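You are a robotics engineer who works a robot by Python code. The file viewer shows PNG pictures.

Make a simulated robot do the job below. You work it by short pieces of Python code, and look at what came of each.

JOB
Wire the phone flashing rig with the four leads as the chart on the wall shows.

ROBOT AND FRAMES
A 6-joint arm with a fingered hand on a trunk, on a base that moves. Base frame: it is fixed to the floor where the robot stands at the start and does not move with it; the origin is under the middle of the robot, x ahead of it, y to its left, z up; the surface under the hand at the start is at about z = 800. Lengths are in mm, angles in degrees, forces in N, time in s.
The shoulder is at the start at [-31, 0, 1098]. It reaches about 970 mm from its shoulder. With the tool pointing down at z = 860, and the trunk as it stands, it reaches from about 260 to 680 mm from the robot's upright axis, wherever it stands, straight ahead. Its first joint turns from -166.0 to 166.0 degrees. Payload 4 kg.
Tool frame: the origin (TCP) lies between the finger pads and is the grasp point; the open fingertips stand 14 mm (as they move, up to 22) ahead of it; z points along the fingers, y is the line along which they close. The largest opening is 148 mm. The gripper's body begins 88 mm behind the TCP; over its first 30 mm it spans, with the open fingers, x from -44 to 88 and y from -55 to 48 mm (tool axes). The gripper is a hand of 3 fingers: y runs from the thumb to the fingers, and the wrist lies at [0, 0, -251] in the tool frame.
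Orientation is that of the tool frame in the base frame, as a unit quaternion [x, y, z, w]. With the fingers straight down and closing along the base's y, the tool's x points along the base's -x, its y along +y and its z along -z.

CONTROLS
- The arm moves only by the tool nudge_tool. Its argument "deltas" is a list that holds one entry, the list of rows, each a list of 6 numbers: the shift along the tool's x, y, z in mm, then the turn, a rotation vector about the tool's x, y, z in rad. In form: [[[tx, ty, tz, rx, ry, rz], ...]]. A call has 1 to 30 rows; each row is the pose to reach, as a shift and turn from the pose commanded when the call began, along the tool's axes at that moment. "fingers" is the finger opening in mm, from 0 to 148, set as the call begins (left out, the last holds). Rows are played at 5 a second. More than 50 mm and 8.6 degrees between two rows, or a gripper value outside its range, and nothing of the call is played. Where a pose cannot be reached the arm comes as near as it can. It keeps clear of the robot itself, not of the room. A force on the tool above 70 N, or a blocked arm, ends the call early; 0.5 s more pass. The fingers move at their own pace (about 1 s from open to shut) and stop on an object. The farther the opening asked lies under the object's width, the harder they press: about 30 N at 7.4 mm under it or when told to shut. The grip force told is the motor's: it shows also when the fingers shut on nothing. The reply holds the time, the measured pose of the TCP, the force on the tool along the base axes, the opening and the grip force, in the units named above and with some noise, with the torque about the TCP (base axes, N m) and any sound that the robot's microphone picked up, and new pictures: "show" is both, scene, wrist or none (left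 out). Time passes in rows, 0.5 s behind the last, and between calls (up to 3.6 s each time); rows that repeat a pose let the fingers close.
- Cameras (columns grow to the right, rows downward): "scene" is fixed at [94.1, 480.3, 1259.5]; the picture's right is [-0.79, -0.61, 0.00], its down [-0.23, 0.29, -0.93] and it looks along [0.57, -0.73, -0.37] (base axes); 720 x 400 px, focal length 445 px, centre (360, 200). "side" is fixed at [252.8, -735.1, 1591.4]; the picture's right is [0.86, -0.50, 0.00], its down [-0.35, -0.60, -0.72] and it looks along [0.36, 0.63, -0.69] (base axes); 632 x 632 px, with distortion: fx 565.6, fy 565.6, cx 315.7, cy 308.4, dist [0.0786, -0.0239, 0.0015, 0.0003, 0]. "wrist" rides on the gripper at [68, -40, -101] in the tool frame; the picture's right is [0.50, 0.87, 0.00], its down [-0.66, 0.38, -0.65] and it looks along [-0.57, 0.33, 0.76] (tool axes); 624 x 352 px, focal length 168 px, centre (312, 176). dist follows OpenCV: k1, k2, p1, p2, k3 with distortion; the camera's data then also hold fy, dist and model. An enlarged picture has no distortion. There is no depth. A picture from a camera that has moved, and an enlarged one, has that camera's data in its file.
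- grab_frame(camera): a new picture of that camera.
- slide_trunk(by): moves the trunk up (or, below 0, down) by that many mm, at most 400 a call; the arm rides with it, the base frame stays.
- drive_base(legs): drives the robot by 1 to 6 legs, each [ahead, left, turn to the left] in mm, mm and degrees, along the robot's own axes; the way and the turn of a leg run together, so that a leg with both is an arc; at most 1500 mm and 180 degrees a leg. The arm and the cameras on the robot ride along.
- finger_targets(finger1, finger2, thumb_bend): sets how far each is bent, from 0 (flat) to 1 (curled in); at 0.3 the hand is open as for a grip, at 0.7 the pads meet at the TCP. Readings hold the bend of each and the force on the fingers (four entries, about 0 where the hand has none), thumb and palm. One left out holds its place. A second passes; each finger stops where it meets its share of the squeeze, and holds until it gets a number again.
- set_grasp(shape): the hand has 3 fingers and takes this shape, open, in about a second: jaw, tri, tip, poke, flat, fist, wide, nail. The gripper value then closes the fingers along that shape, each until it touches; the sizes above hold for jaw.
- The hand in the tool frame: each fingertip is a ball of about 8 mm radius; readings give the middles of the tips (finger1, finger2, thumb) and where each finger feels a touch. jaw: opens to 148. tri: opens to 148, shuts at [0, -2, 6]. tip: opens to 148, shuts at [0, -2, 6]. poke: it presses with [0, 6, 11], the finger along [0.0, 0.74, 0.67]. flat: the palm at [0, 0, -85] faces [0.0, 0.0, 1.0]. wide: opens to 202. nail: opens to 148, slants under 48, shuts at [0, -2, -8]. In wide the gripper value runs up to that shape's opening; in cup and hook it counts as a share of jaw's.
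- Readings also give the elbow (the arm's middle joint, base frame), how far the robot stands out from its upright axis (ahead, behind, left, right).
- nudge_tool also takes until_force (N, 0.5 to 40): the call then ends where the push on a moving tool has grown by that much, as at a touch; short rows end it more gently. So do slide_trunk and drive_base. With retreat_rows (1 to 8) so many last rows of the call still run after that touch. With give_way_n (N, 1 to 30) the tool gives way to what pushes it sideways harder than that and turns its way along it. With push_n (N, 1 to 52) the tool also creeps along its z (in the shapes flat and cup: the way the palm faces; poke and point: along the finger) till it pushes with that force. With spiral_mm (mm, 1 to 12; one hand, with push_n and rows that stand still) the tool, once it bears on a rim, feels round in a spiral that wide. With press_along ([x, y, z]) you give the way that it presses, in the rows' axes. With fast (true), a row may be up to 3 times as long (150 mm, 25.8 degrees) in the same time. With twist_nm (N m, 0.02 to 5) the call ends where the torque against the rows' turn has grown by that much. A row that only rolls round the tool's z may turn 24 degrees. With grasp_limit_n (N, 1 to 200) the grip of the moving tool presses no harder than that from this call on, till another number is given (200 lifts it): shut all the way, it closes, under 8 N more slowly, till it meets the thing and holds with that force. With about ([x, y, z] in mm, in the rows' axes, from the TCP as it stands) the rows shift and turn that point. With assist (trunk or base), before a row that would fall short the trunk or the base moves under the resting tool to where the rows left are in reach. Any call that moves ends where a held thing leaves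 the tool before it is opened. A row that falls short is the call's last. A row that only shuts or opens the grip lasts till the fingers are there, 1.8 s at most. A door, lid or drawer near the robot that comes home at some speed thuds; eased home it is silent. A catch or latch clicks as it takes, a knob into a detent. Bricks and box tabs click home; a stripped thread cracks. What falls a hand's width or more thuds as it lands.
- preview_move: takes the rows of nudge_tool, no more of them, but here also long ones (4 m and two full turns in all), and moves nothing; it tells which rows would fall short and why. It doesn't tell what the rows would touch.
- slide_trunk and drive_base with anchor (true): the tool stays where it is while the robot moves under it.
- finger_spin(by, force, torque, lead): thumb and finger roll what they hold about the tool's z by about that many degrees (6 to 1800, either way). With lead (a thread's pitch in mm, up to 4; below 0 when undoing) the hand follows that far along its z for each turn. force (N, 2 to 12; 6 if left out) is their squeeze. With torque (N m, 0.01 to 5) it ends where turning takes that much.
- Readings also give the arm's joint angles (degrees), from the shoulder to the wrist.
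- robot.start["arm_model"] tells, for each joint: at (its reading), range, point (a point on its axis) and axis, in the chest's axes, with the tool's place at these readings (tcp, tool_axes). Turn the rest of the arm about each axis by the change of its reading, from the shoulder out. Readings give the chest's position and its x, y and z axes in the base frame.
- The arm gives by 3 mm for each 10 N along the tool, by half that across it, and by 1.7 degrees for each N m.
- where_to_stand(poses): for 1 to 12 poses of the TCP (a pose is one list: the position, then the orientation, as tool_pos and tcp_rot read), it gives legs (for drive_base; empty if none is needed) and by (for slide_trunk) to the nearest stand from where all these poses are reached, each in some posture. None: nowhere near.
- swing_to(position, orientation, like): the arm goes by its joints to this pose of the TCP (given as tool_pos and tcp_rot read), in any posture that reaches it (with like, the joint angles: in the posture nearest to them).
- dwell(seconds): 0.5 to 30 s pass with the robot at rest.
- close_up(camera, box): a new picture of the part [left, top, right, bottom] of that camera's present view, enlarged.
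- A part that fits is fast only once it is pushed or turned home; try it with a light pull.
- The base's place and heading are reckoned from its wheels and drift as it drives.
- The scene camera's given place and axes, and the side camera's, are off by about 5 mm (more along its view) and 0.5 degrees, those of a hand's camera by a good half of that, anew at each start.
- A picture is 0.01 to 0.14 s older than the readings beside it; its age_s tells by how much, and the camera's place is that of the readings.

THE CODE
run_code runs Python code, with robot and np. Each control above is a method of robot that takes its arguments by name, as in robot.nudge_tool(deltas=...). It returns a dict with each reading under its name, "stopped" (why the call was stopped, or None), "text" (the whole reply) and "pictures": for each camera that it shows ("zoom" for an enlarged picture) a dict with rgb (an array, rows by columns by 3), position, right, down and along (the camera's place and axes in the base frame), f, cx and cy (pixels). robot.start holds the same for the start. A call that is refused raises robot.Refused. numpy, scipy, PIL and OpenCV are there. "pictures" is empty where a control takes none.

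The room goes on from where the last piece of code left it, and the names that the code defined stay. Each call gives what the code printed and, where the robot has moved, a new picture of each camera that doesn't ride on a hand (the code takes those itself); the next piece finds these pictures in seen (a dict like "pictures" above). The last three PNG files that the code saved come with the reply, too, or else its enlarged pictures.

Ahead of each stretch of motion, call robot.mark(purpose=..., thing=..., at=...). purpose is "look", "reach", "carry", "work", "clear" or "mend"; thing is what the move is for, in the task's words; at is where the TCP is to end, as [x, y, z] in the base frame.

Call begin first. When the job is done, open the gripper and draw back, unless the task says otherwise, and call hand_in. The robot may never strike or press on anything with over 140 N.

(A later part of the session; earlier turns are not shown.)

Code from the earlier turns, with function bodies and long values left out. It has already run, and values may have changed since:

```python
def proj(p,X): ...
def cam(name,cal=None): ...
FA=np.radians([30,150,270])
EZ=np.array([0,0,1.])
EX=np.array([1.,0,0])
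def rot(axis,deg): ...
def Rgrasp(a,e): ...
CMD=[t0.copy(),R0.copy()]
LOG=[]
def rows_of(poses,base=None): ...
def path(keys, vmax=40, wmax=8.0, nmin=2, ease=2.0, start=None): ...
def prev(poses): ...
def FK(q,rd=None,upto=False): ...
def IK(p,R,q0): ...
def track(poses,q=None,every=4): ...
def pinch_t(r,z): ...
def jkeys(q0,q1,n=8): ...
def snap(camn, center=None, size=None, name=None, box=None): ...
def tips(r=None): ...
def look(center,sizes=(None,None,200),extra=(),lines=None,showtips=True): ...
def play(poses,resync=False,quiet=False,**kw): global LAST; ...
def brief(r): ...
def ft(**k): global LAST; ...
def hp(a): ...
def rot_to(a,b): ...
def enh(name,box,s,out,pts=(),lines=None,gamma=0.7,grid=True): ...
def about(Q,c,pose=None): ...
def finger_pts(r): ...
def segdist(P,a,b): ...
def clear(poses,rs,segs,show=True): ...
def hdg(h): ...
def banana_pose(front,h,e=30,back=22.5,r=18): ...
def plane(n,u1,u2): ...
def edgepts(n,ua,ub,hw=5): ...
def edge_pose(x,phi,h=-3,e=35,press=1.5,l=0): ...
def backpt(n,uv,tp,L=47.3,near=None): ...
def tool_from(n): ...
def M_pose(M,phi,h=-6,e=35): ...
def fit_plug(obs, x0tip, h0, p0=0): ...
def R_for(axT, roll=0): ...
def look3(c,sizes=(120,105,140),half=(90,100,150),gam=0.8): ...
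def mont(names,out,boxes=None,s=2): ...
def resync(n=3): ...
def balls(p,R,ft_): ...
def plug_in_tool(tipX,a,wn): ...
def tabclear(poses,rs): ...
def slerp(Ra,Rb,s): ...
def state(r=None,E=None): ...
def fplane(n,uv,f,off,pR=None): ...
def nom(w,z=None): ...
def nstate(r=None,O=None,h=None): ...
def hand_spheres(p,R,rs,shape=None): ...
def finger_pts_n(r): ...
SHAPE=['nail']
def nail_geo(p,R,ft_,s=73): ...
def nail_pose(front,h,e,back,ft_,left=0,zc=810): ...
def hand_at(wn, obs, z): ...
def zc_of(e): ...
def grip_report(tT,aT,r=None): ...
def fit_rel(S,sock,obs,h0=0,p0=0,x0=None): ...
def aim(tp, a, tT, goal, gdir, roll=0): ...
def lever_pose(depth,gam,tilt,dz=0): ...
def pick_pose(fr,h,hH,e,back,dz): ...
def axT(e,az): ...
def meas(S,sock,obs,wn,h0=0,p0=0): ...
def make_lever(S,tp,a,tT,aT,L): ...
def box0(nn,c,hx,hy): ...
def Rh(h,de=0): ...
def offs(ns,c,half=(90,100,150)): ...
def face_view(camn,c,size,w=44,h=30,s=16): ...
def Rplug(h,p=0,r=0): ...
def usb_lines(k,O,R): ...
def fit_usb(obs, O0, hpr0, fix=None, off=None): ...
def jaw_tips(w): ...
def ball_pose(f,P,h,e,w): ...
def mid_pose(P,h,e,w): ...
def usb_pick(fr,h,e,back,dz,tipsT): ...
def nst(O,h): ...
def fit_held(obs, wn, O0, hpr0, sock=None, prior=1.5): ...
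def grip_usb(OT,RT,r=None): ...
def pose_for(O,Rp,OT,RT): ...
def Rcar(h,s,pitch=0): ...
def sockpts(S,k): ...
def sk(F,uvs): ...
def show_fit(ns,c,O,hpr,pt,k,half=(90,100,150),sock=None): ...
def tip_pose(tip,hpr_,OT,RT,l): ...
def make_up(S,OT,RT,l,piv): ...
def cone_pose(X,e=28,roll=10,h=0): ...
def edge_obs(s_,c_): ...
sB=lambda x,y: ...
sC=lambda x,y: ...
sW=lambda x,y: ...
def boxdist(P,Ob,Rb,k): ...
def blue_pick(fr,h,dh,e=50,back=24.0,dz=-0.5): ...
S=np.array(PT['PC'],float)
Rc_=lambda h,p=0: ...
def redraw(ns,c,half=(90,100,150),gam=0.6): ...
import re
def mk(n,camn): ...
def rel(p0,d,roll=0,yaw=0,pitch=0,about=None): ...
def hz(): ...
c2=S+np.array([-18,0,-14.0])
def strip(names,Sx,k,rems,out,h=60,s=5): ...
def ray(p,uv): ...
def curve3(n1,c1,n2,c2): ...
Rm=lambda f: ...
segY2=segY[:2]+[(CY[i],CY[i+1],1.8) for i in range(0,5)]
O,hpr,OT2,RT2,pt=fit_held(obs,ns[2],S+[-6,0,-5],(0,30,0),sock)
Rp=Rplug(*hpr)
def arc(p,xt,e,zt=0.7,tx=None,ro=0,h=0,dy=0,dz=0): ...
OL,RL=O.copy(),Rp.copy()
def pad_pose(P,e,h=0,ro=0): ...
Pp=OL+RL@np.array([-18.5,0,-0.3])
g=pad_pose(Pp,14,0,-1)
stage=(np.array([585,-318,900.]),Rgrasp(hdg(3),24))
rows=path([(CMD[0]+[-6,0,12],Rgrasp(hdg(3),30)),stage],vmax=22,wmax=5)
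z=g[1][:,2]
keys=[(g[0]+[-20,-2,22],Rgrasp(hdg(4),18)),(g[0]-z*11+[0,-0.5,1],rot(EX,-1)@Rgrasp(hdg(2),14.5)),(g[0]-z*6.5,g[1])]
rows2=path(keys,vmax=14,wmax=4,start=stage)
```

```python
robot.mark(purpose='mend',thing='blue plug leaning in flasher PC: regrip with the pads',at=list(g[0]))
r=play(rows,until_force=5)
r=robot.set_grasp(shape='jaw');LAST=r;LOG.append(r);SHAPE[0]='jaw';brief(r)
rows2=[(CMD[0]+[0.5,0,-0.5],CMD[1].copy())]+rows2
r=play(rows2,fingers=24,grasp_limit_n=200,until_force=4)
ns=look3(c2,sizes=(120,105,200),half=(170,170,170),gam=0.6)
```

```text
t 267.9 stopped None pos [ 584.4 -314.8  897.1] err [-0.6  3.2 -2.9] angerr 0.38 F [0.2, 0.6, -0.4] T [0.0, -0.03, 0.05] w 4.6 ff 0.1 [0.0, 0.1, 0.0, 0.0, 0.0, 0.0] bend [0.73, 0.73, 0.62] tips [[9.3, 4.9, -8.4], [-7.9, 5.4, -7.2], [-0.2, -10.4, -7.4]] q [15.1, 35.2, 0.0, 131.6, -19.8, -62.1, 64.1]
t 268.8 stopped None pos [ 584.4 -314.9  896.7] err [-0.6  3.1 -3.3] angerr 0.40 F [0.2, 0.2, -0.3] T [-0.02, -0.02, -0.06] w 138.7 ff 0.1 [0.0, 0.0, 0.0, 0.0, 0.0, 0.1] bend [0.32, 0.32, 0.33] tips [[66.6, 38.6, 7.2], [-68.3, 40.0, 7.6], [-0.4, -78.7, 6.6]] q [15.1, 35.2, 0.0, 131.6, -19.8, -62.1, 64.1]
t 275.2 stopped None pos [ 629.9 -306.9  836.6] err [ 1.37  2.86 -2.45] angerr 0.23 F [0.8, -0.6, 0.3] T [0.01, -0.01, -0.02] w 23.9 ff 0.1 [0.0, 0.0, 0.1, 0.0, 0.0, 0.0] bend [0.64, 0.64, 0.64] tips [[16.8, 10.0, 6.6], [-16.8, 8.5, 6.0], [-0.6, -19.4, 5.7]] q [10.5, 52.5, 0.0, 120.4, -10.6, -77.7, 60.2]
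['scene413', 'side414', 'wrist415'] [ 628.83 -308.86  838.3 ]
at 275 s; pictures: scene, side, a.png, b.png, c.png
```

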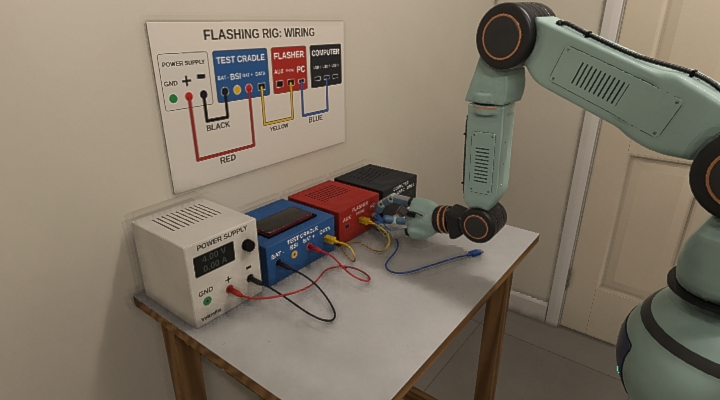

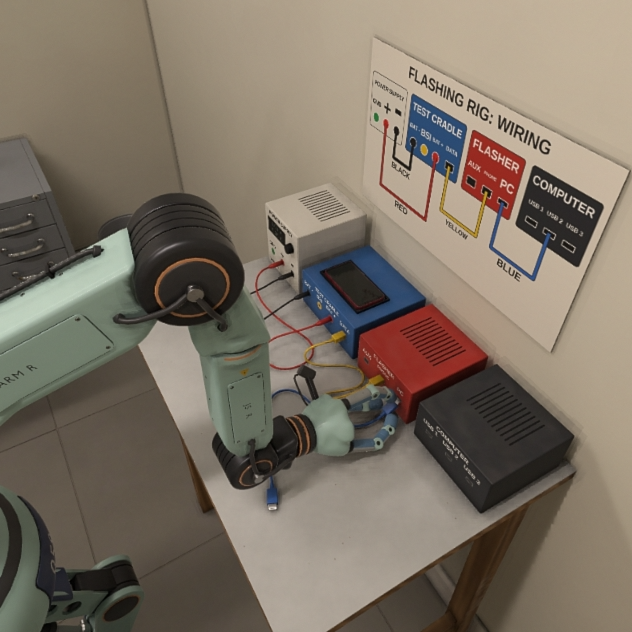

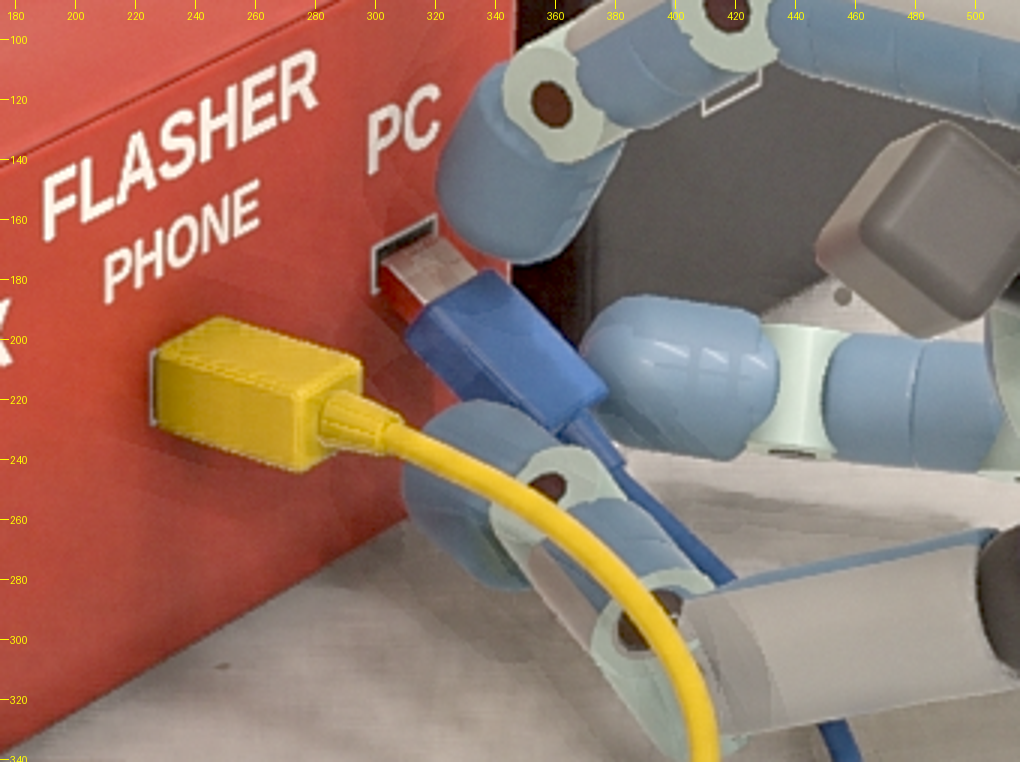

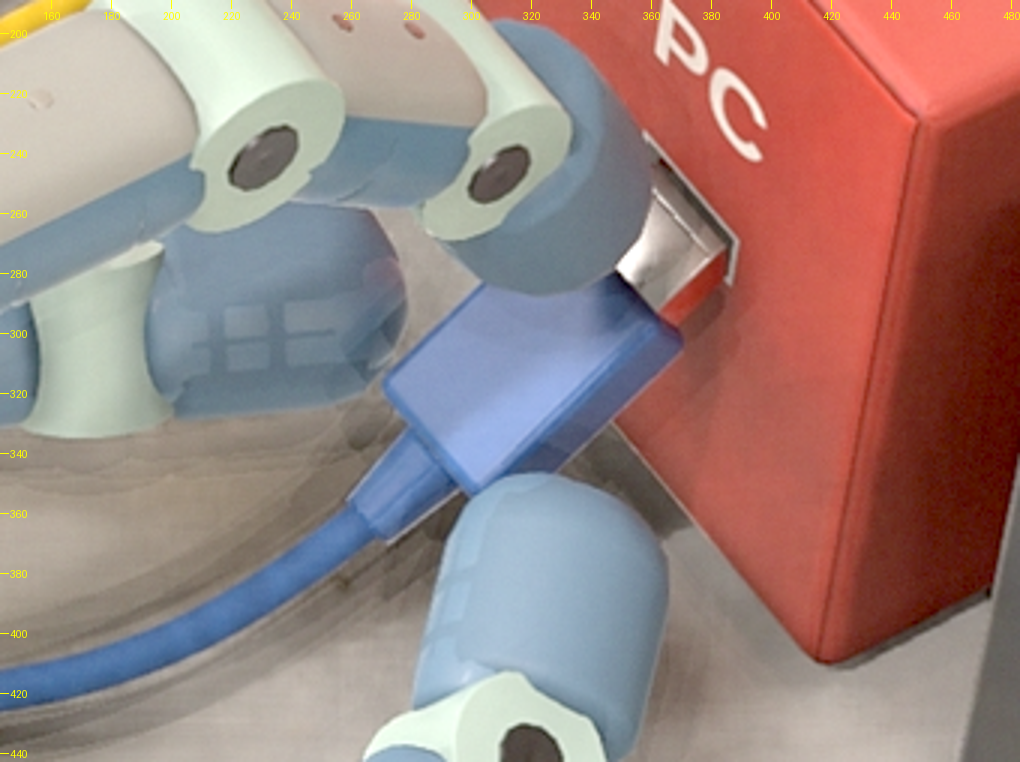

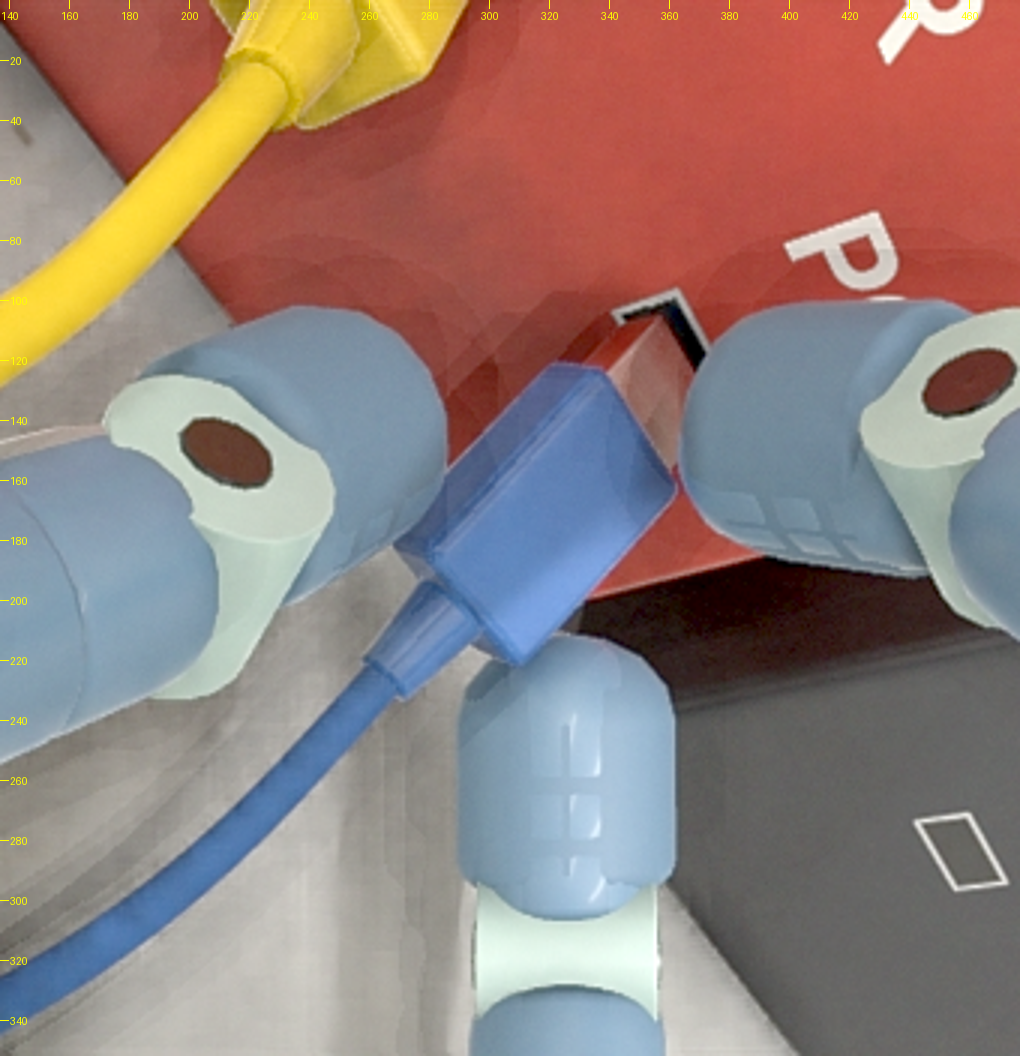

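```python
A_,B_,C_=offs(ns,c2,half=(170,170,170))
sock=sk(A_,[(372,246),(438,214),None,(373,294)])+sk(B_,[None,(740,240),(731,287),None])+sk(C_,[(680,288),None,None,(611,314)])
obs=[A_(614,472)+((-32.2,0,0),),A_(405,331)+((-0.3,7.5,-3.65),),A_(497,270)+((-0.3,-7.5,3.65),),A_(608,391)+((-22.9,-7.5,3.65),),
B_(684,343)+((-0.3,-7.5,-3.65),),B_(384,385)+((-22.9,7.5,3.65),),B_(472,492)+((-22.9,-7.5,3.65),),B_(711,260)+((7.4,-6,2.25),),B_(368,522)+((-32.2,0,0),),
C_(395,546)+((-22.9,7.5,-3.65),),C_(552,364)+((-0.3,7.5,-3.65),),C_(604,367)+((-0.3,7.5,3.65),),C_(383,680)+((-32.2,0,0),),C_(676,490)+((-0.3,-7.5,3.65),),C_(524,663)+((-22.9,-7.5,3.65),),C_(655,318)+((7.4,6,2.25),)]
O,hpr,OT2,RT2,pt=fit_held(obs,ns[2],OL,(0,33,0),sock)
Rp=Rplug(*hpr)
def pads(OT,RT,r=None):
    r=r or LAST
    for f,m in enumerate(r['fingertips']):
        e=np.array([np.cos(FA[f]),np.sin(FA[f]),0]);b=np.array(m)+1.9*e-2.0*EZ;t=(r.get('touch') or [None]*3)[f]
        print(f,'ball',RT.T@(b-OT),'nail',RT.T@(b-3.6*e+11.7*EZ-OT),'touch',None if t is None else RT.T@(np.array(t)-OT))
pads(OT2,RT2)
# check the balls in the fixed cameras
B3=[pt+CMD[1]@(np.array(m)+1.9*np.array([np.cos(FA[f]),np.sin(FA[f]),0])-2*EZ) for f,m in enumerate(LAST['fingertips'])]
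for n,o in zip(ns[:2],'ab'):
    p=cam(n);L=[]
    for b in B3:
        cs=[b+8*(p['right']*np.cos(a)+p['down']*np.sin(a)) for a in np.linspace(0,2*np.pi,25)];L+=list(zip(cs[:-1],cs[1:]))
    u=proj(p,c2);enh(n,(int(u[0]-110),int(u[1]-100),int(u[0]+110),int(u[1]+100)),4,o+'.png',lines=L+usb_lines('b',O,Rp))
```

```text
O [ 652.02 -309.91  837.6 ] h,p,r [ 1.2  34.25 -1.55] hand [ 628.15 -309.    838.6 ] vs CMD [-0.38  0.76 -0.46] 
res [-0.2  1.2 -0.2  2.7 -0.6 -1.1  0.9 -0.9  0.3  0.7 -1.8 -1.2  1.2  1.2  0.  -1.1  0.7 -0.8 -1.2 -1.9  0.6 -0.1 -0.4  1.   1.  -0.2  1.1  0.4  0.   1.   0.1  1.4 -0.2 -0.3 -0.6 -0.7 -0.2  0.4 -0.2]
in tool O [ 3.7   3.17 23.4 ] axis [0.65 0.37 0.67] off z 48.3
0 ball [-0.08  0.62 25.12] nail [ 5.02  0.59 13.99] touch None
1 ball [-25.01 -16.33   3.79] nail [-15.86 -13.27  -3.74] touch None
2 ball [-24.88  19.23   4.09] nail [-15.78  16.05  -3.44] touch None
at 275 s; pictures: a.png, b.png
```

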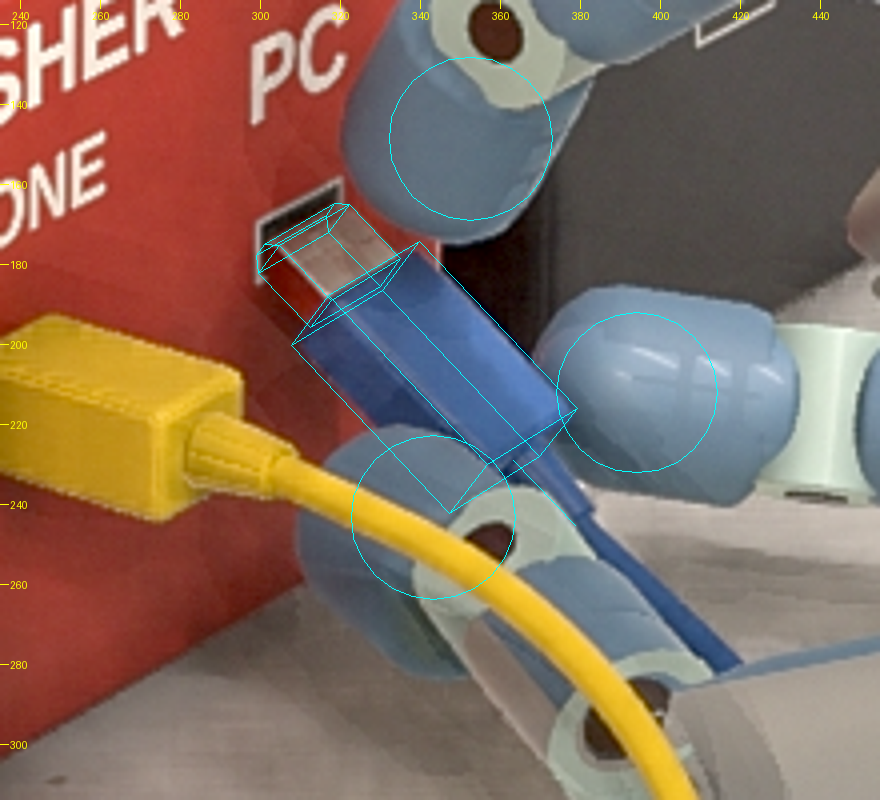

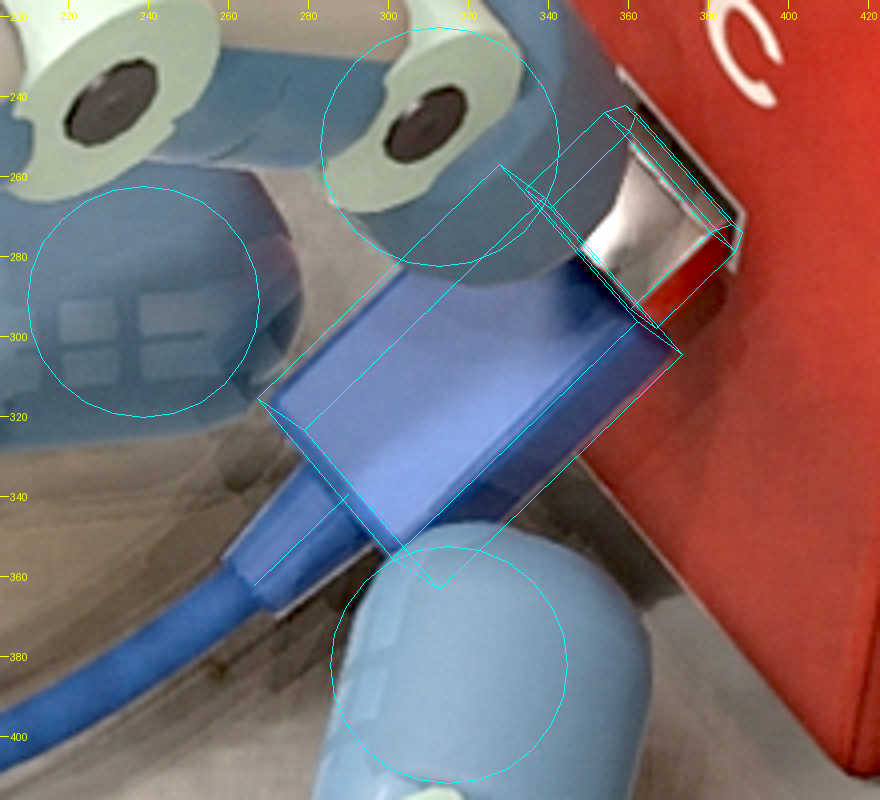

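```python
CMD[0]=pt.copy()
Xg=pt+np.array([5.2,-1.3,-0.9])
r=play([(pt+np.array([2.6,-0.9,-0.45]),CMD[1].copy()),(Xg,CMD[1].copy())],until_force=3)
r=play([(Xg,CMD[1].copy())]*3,fingers=8,grasp_limit_n=4)
ns=look3(c2,sizes=(120,105,200),half=(170,170,170),gam=0.6)
```

```text
t 275.9 stopped None pos [ 634.8 -308.3  835.8] err [ 1.45  2.   -1.9 ] angerr 0.23 F [0.3, -0.4, -0.2] T [-0.03, -0.01, 0.01] w 23.9 ff 0.1 [0.0, 0.1, 0.0, 0.0, 0.1, 0.0] bend [0.64, 0.64, 0.64] tips [[16.8, 10.0, 6.6], [-16.8, 8.5, 6.0], [-0.6, -19.4, 5.7]] q [10.4, 52.7, 0.0, 119.4, -10.6, -76.9, 60.3]
t 277.1 stopped None pos [ 633.6 -308.4  835.7] err [ 0.25  1.9  -2.  ] angerr 0.28 F [-1.0, -0.3, 0.3] T [-0.01, 0.01, 0.02] w 15.0 ff 4.1 [0.1, 4.2, 0.0, 0.1, 4.6, 0.0] bend [0.7, 0.66, 0.66] tips [[8.4, 4.2, 2.9], [-13.3, 8.5, 6.2], [-0.2, -14.6, 6.4]] q [10.5, 52.8, 0.0, 119.4, -10.7, -76.9, 60.3]
  extra {'mean force': [-0.54, 0.19, -0.08], 'touch': [None, [-11.0, 4.2, 5.9], [-2.5, -10.6, 5.2]]}
['scene416', 'side417', 'wrist418'] [ 634.17 -309.53  836.2 ]
at 277 s; pictures: scene, side, a.png, b.png, c.png
```

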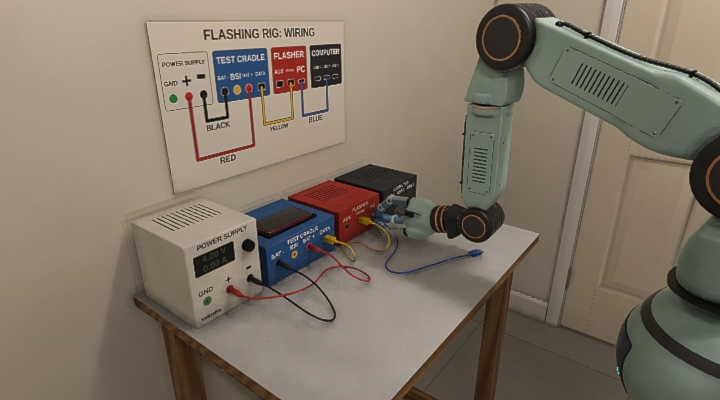

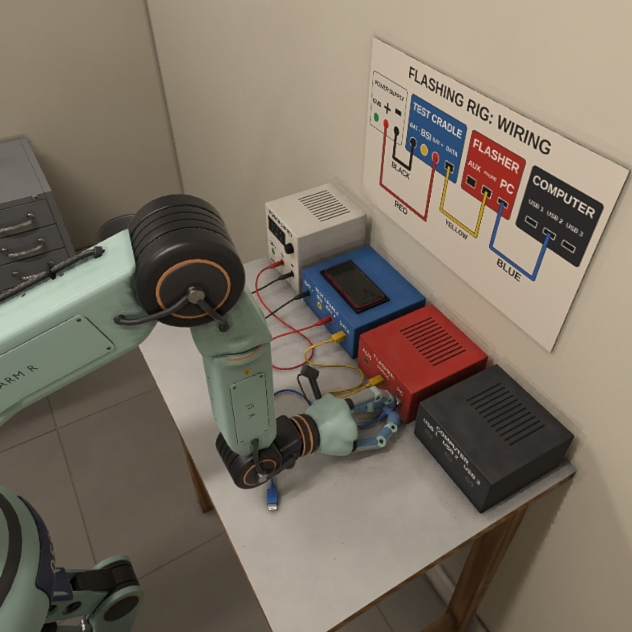

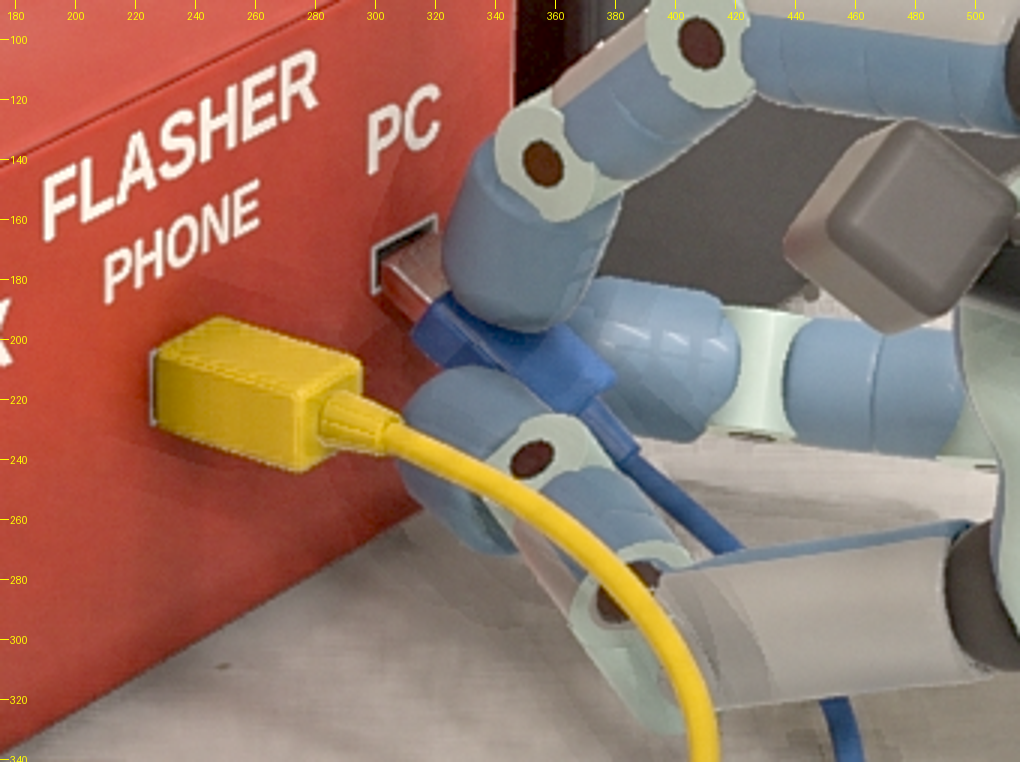

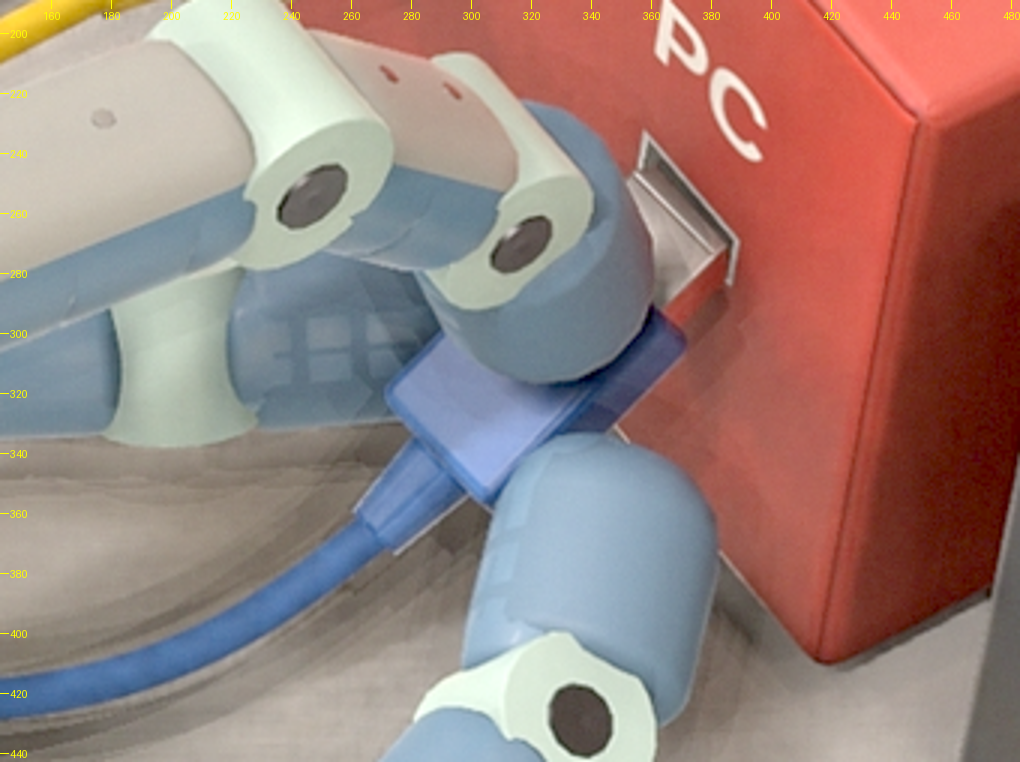

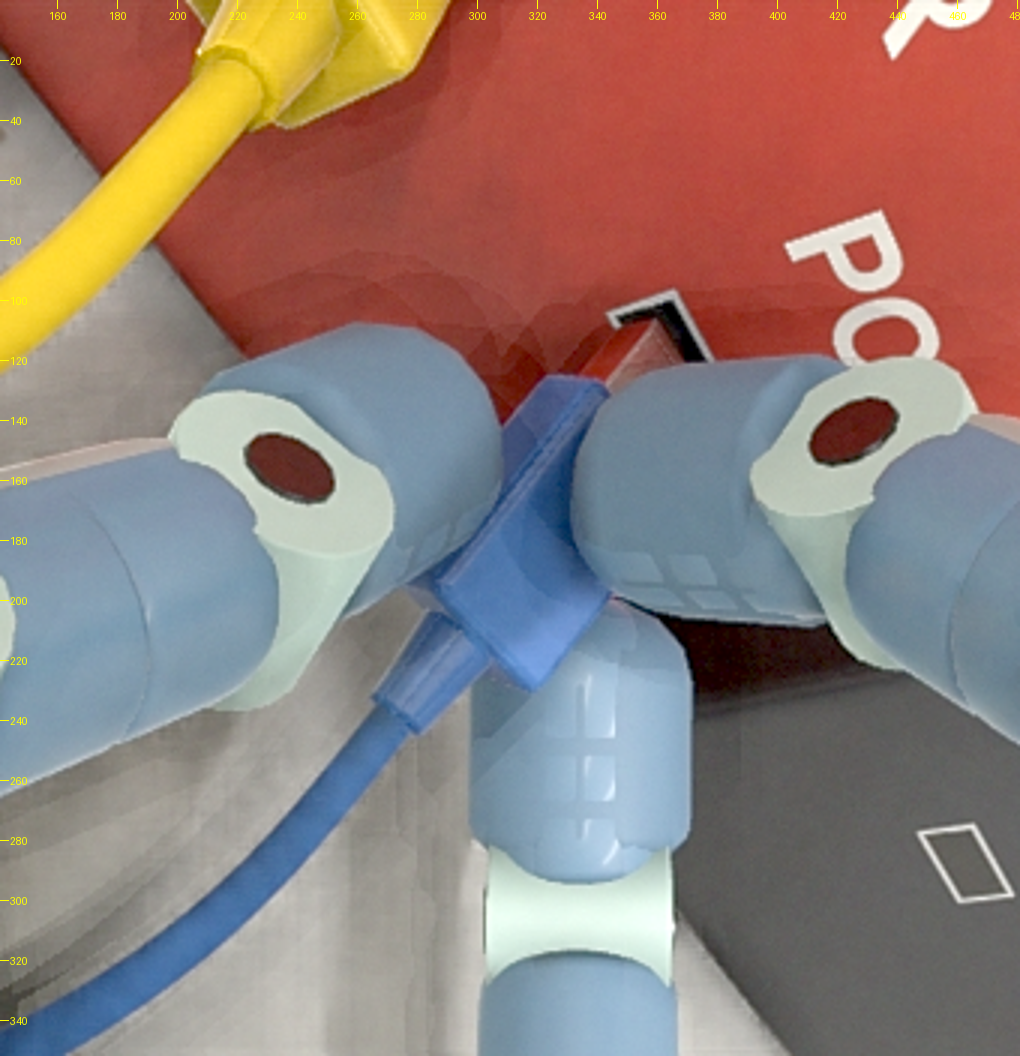

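```python
A_,B_,C_=offs(ns,c2,half=(170,170,170))
sock=sk(A_,[(372,246),(438,214),None,(373,294)])+sk(B_,[(644,129),(740,240),(731,287),None])+sk(C_,[(676,289),None,None,(605,316)])
obs=[A_(627,462)+((-32.2,0,0),),A_(411,333)+((-0.3,7.5,-3.65),),A_(617,378)+((-22.9,-7.5,3.65),),
B_(688,343)+((-0.3,-7.5,-3.65),),B_(385,395)+((-22.9,7.5,3.65),),B_(483,501)+((-22.9,-7.5,3.65),),B_(712,257)+((7.4,-6,2.25),),B_(634,174)+((7.4,6,2.25),),B_(375,534)+((-32.2,0,0),),
C_(547,376)+((-0.3,7.5,-3.65),),C_(604,382)+((-0.3,7.5,3.65),),C_(396,716)+((-32.2,0,0),),C_(532,690)+((-22.9,-7.5,3.65),),C_(437,590)+((-22.9,7.5,3.65),),C_(652,323)+((7.4,6,2.25),)]
O,hpr,OT2,RT2,pt=fit_held(obs,ns[2],OL,(0,33,0),sock)
Rp=Rplug(*hpr);print('tip',O+Rp[:,0]*8.9-S);pads(OT2,RT2)
```

```text
O [ 651.74 -310.42  838.  ] h,p,r [ 4.3  32.5  -2.88] hand [ 633.26 -310.4   837.06] vs CMD [-0.09 -0.1  -0.63] 
res [-0.   0.5 -0.   1.6  0.6 -0.5  0.3  1.3 -0.9 -0.8  0.8  0.4  0.8 -0.4 -1.3 -1.3  0.8 -0.8  0.7 -0.  -0.6  0.4 -0.2 -0.2  0.7  0.8 -0.3 -1.2  0.2  1.7  0.1 -0.2 -0.5 -0.8 -0.  -0.  -0.3]
in tool O [ 4.64  2.72 17.7 ] axis [0.66 0.32 0.69] off z 46.7
tip [ 0.34 -0.32  0.03]
0 ball [-7.21  1.07 16.26] nail [-1.8   0.73  5.28] touch None
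1 ball [-19.97 -14.56   0.55] nail [-10.47 -11.99  -6.73] touch [-17.88  -8.15  -0.18]
2 ball [-18.37  15.24   0.12] nail [-9.21 11.59 -7.13] touch [-17.47   8.92   0.22]
at 277 s; pictures: none, as the robot has not moved
```

```python
OT,RT=OT2,RT2;CMD[0]=pt.copy()
up=make_up(S,OT,RT,8.9,(-17.7,0,0))
seq=[(0.45,0,3.8,30.5,-2.6,-0.3),(0.7,0,3,27,-2,-0.2),(1.1,0,2,22.5,-1.3,-0.1),(1.6,0,1,18,-0.6,0),(2.0,4,0,14,0,0),(2.3,9,0,9,0,0),(2.5,14,0,4,0,0),(2.7,17.5,0,0.5,0,0)]
rows=[up(d,t,dy,0,h,p,r_) for d,t,h,p,r_,dy in seq]
print(clear(rows,[9.4,15.5,15],segY2,show=False).min(0))
robot.mark(purpose='work',thing='blue plug into flasher PC',at=list(rows[-1][0]+[7,0,0]))
r=play(rows,until_force=4)
c=S-EX*10
ns=look3(c,gam=0.6)
```

```text
[ 7.67  7.03  2.4  -0.76 -0.76 10.82 19.6   8.55 14.56]
t 279.0 stopped None pos [ 633.9 -306.4  850.9] err [ 0.17  2.19 -0.85] angerr 0.75 F [-2.4, -0.7, -1.1] T [0.01, 0.05, 0.01] w 15.4 ff 4.2 [0.0, 4.1, 0.1, 0.0, 4.7, 0.1] bend [0.7, 0.66, 0.66] tips [[8.4, 4.2, 2.9], [-13.3, 8.5, 6.2], [-0.2, -14.6, 6.4]] q [8.8, 41.5, 0.0, 121.0, -7.7, -52.2, 63.6]
  extra {'touch': [None, [-10.3, 3.1, 4.7], [-2.7, -9.6, 6.8]]}
['scene419', 'side420', 'wrist421'] [ 634.56 -308.49  849.36]
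at 279 s; pictures: scene, side, a.png, b.png, c.png
```

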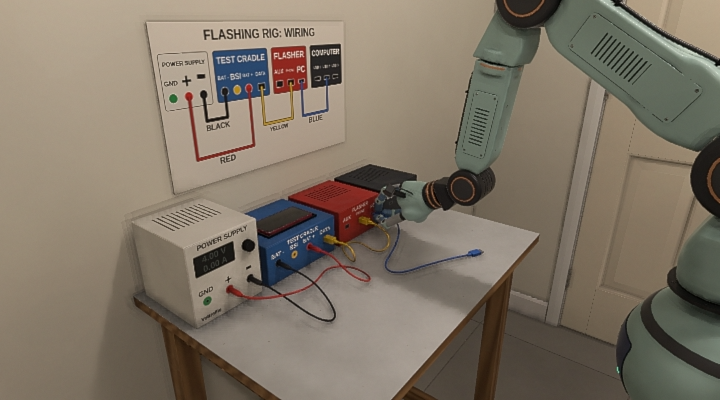

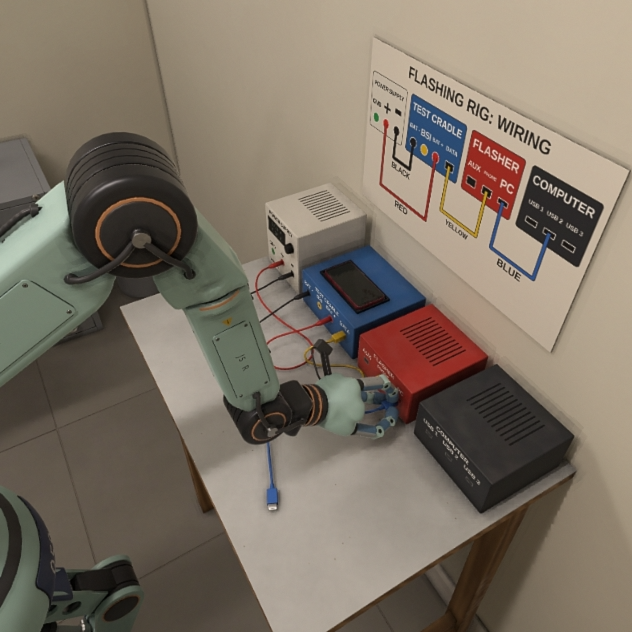

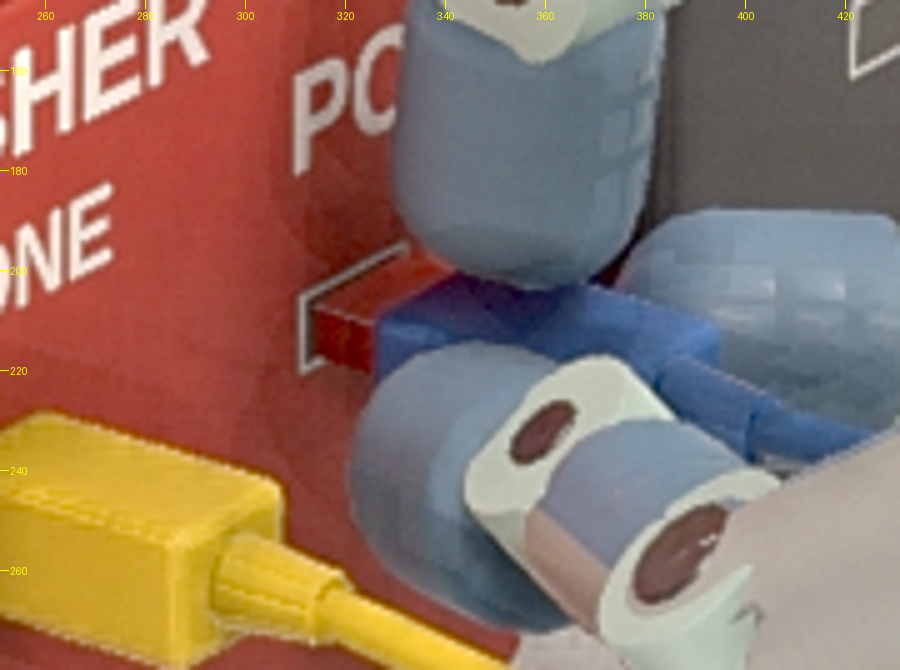

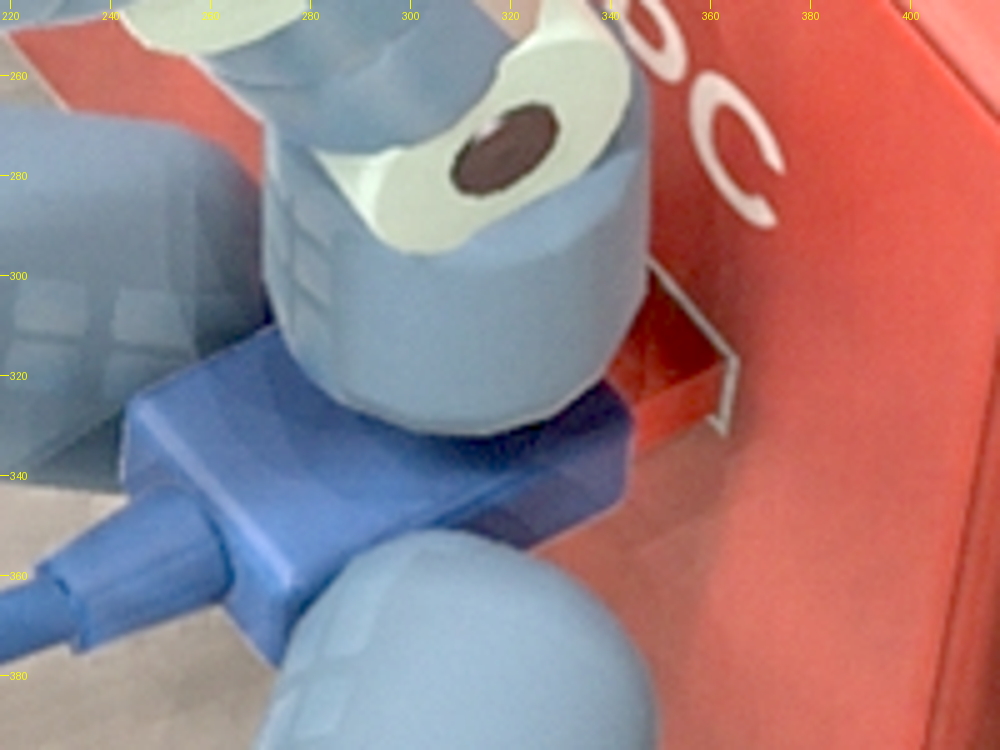

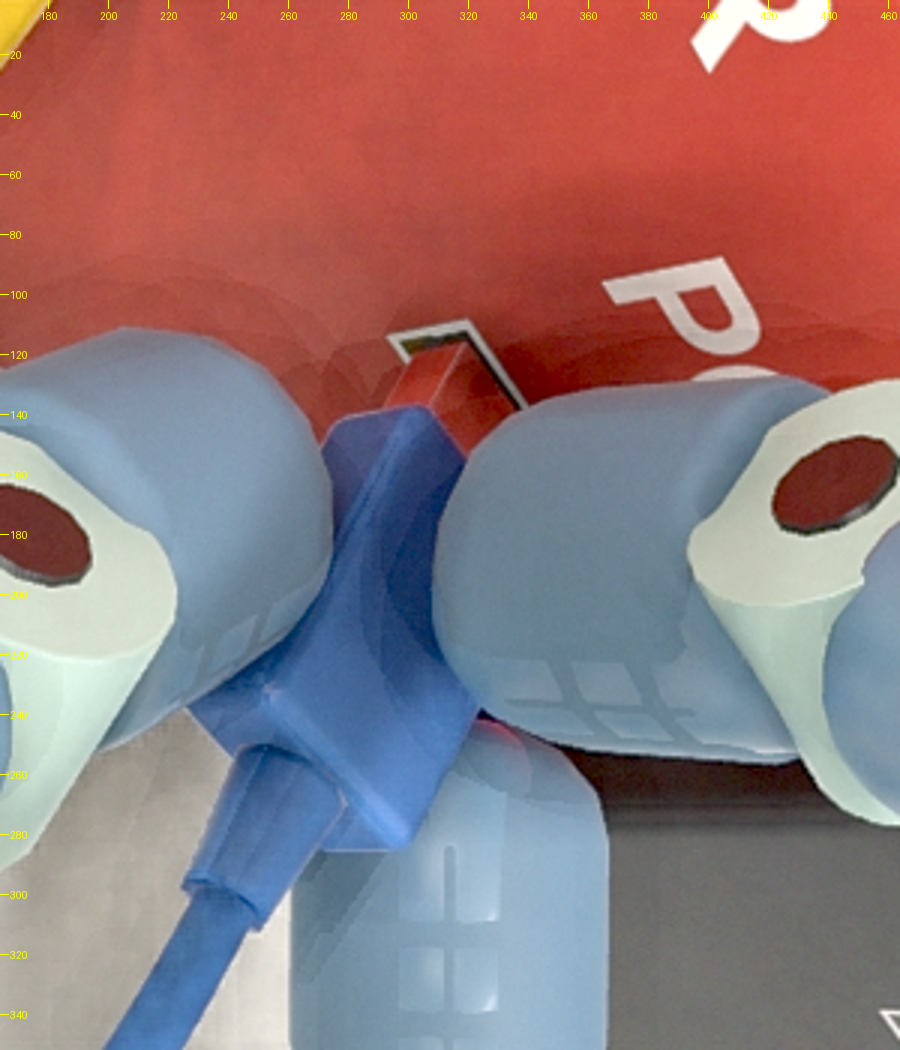

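```python
p0=(CMD[0].copy(),CMD[1].copy())
rows=[rel(p0,(x,-0.2,0)) for x in (0.2,0.8,1.8,3,4.2,5.4,6.6,7.8,9)]
r=play(rows,until_force=10,fingers=0,grasp_limit_n=16)
ns=look3(c,gam=0.6)
```

```text
t 281.9 stopped stopped in row 9: the force on the tool changed by as much as was asked; the commanded pose now lies on the row's line, as far along as the tool got pos [ 636.5 -307.9  851.4] err [ 0.    0.89 -0.35] angerr 0.83 F [-3.4, 0.3, 1.5] T [0.01, -0.01, 0.02] w 14.2 ff 16.1 [7.8, 15.1, 0.0, 0.0, 15.7, 0.0] bend [0.73, 0.67, 0.66] tips [[2.9, 2.7, 1.2], [-12.6, 10.0, 5.3], [0.2, -14.6, 4.8]] q [8.7, 41.5, 0.0, 120.4, -7.8, -51.4, 63.6]
  extra {'touch': [[-0.3, 1.7, 9.5], [-9.8, 3.7, 4.7], [-2.4, -9.5, 6.5]]}
['scene422', 'side423', 'wrist424'] [ 637.76 -309.52  849.03]
at 282 s; pictures: scene, side, a.png, b.png, c.png
```

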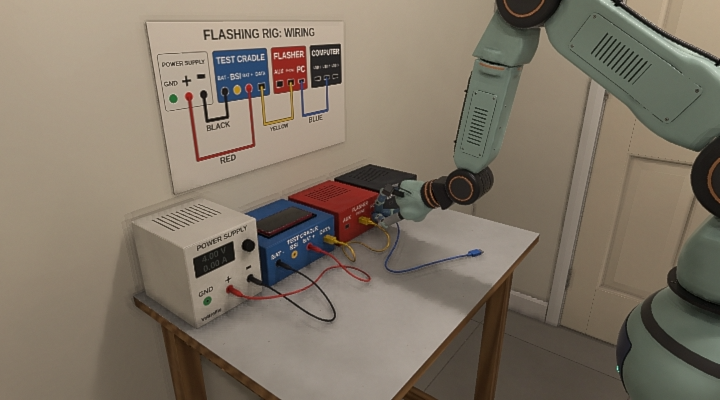

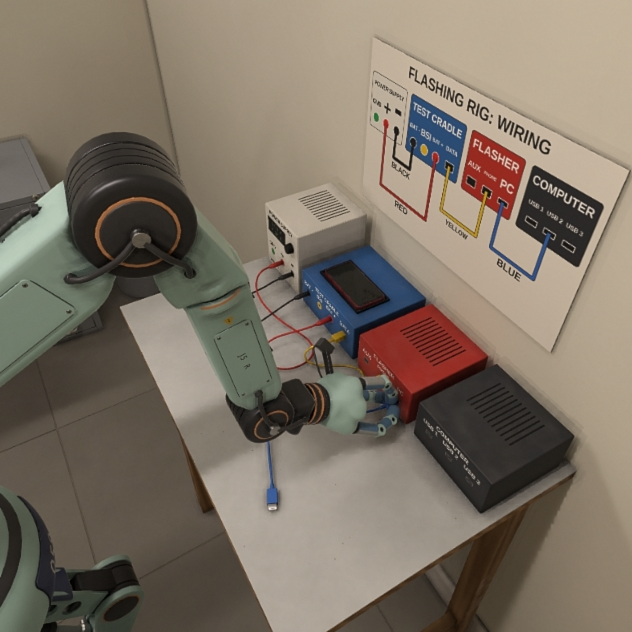

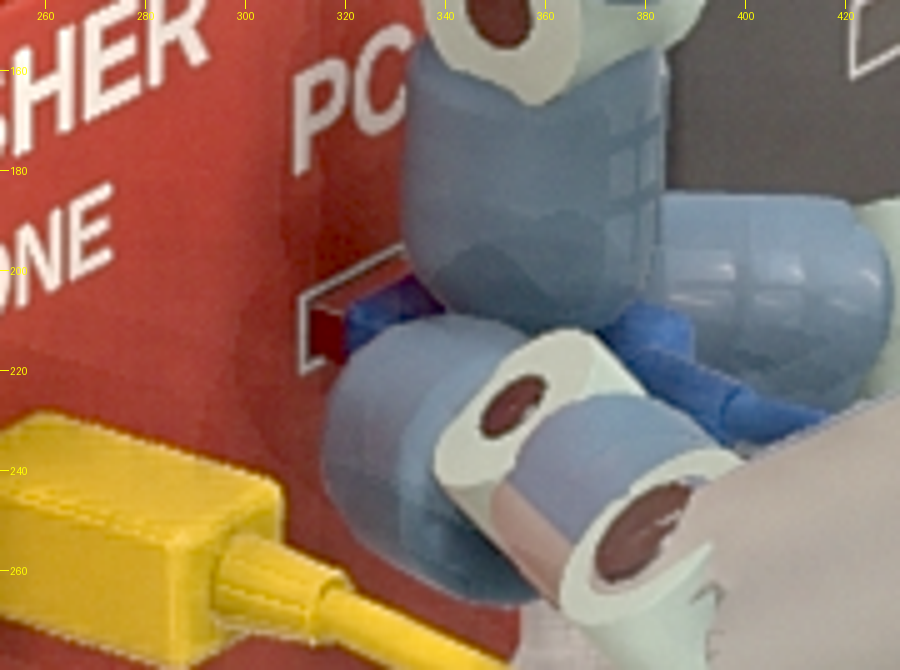

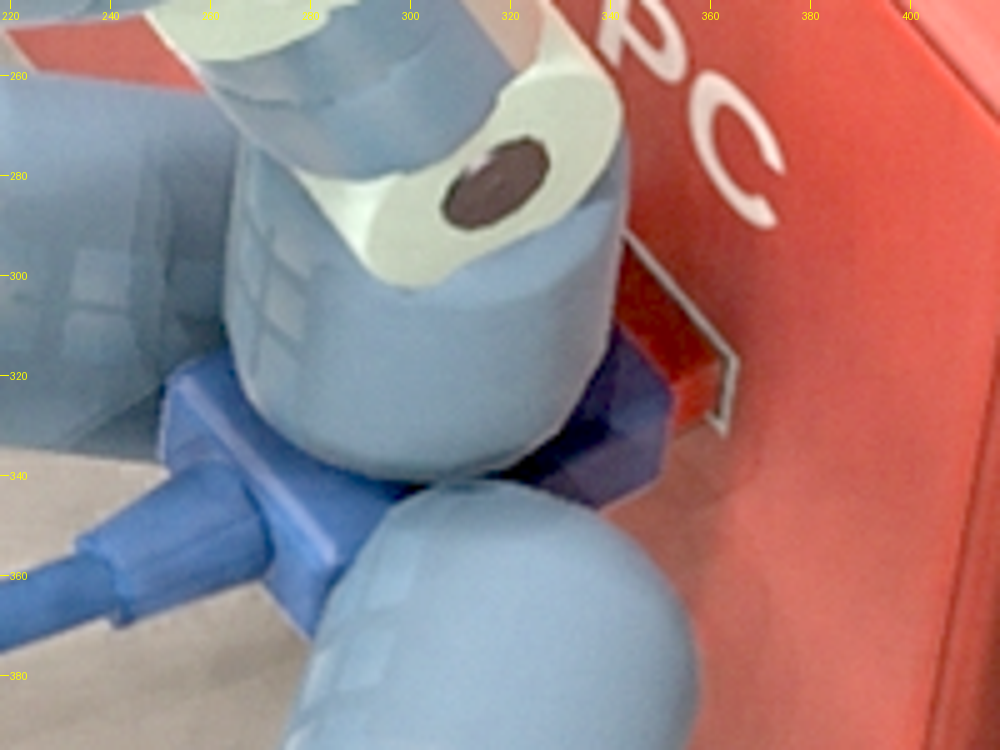

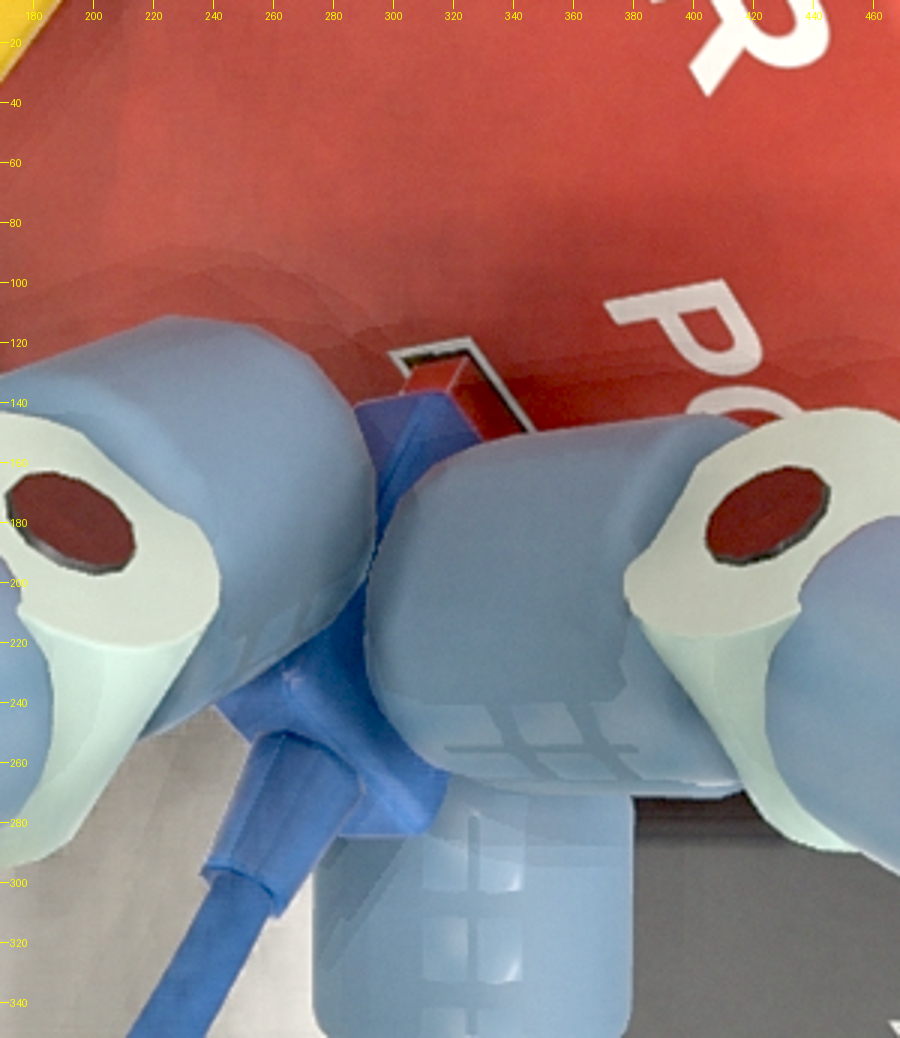

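```python
p0=(CMD[0].copy(),CMD[1].copy())
rows=[rel(p0,(x,0,-0.1)) for x in (2,4,6,8,9.5,11,12.5,14)]
r=play(rows,until_force=22,grasp_limit_n=22)
ns=look3(c,gam=0.6)
```

```text
t 284.0 stopped None pos [ 645.  -306.5  852.3] err [-5.5   2.29  0.65] angerr 0.73 F [-16.5, 2.2, 6.4] T [0.05, 0.08, -0.03] w 14.8 ff 22.1 [19.0, 18.6, 0.0, 0.1, 21.0, 0.0] bend [0.75, 0.67, 0.66] tips [[-0.2, 2.0, -2.2], [-11.0, 10.0, 4.4], [0.2, -14.6, 4.8]] q [8.7, 41.8, 0.0, 118.6, -8.0, -50.1, 64.3]
  extra {'touch': [[-4.1, -1.2, 6.3], [-8.1, 4.8, 5.6], [-2.4, -9.2, 4.8]], 'heard': 'snap'}
['scene425', 'side426', 'wrist427'] [ 645.43 -309.32  853.37]
at 284 s; pictures: scene, side, a.png, b.png, c.png
```

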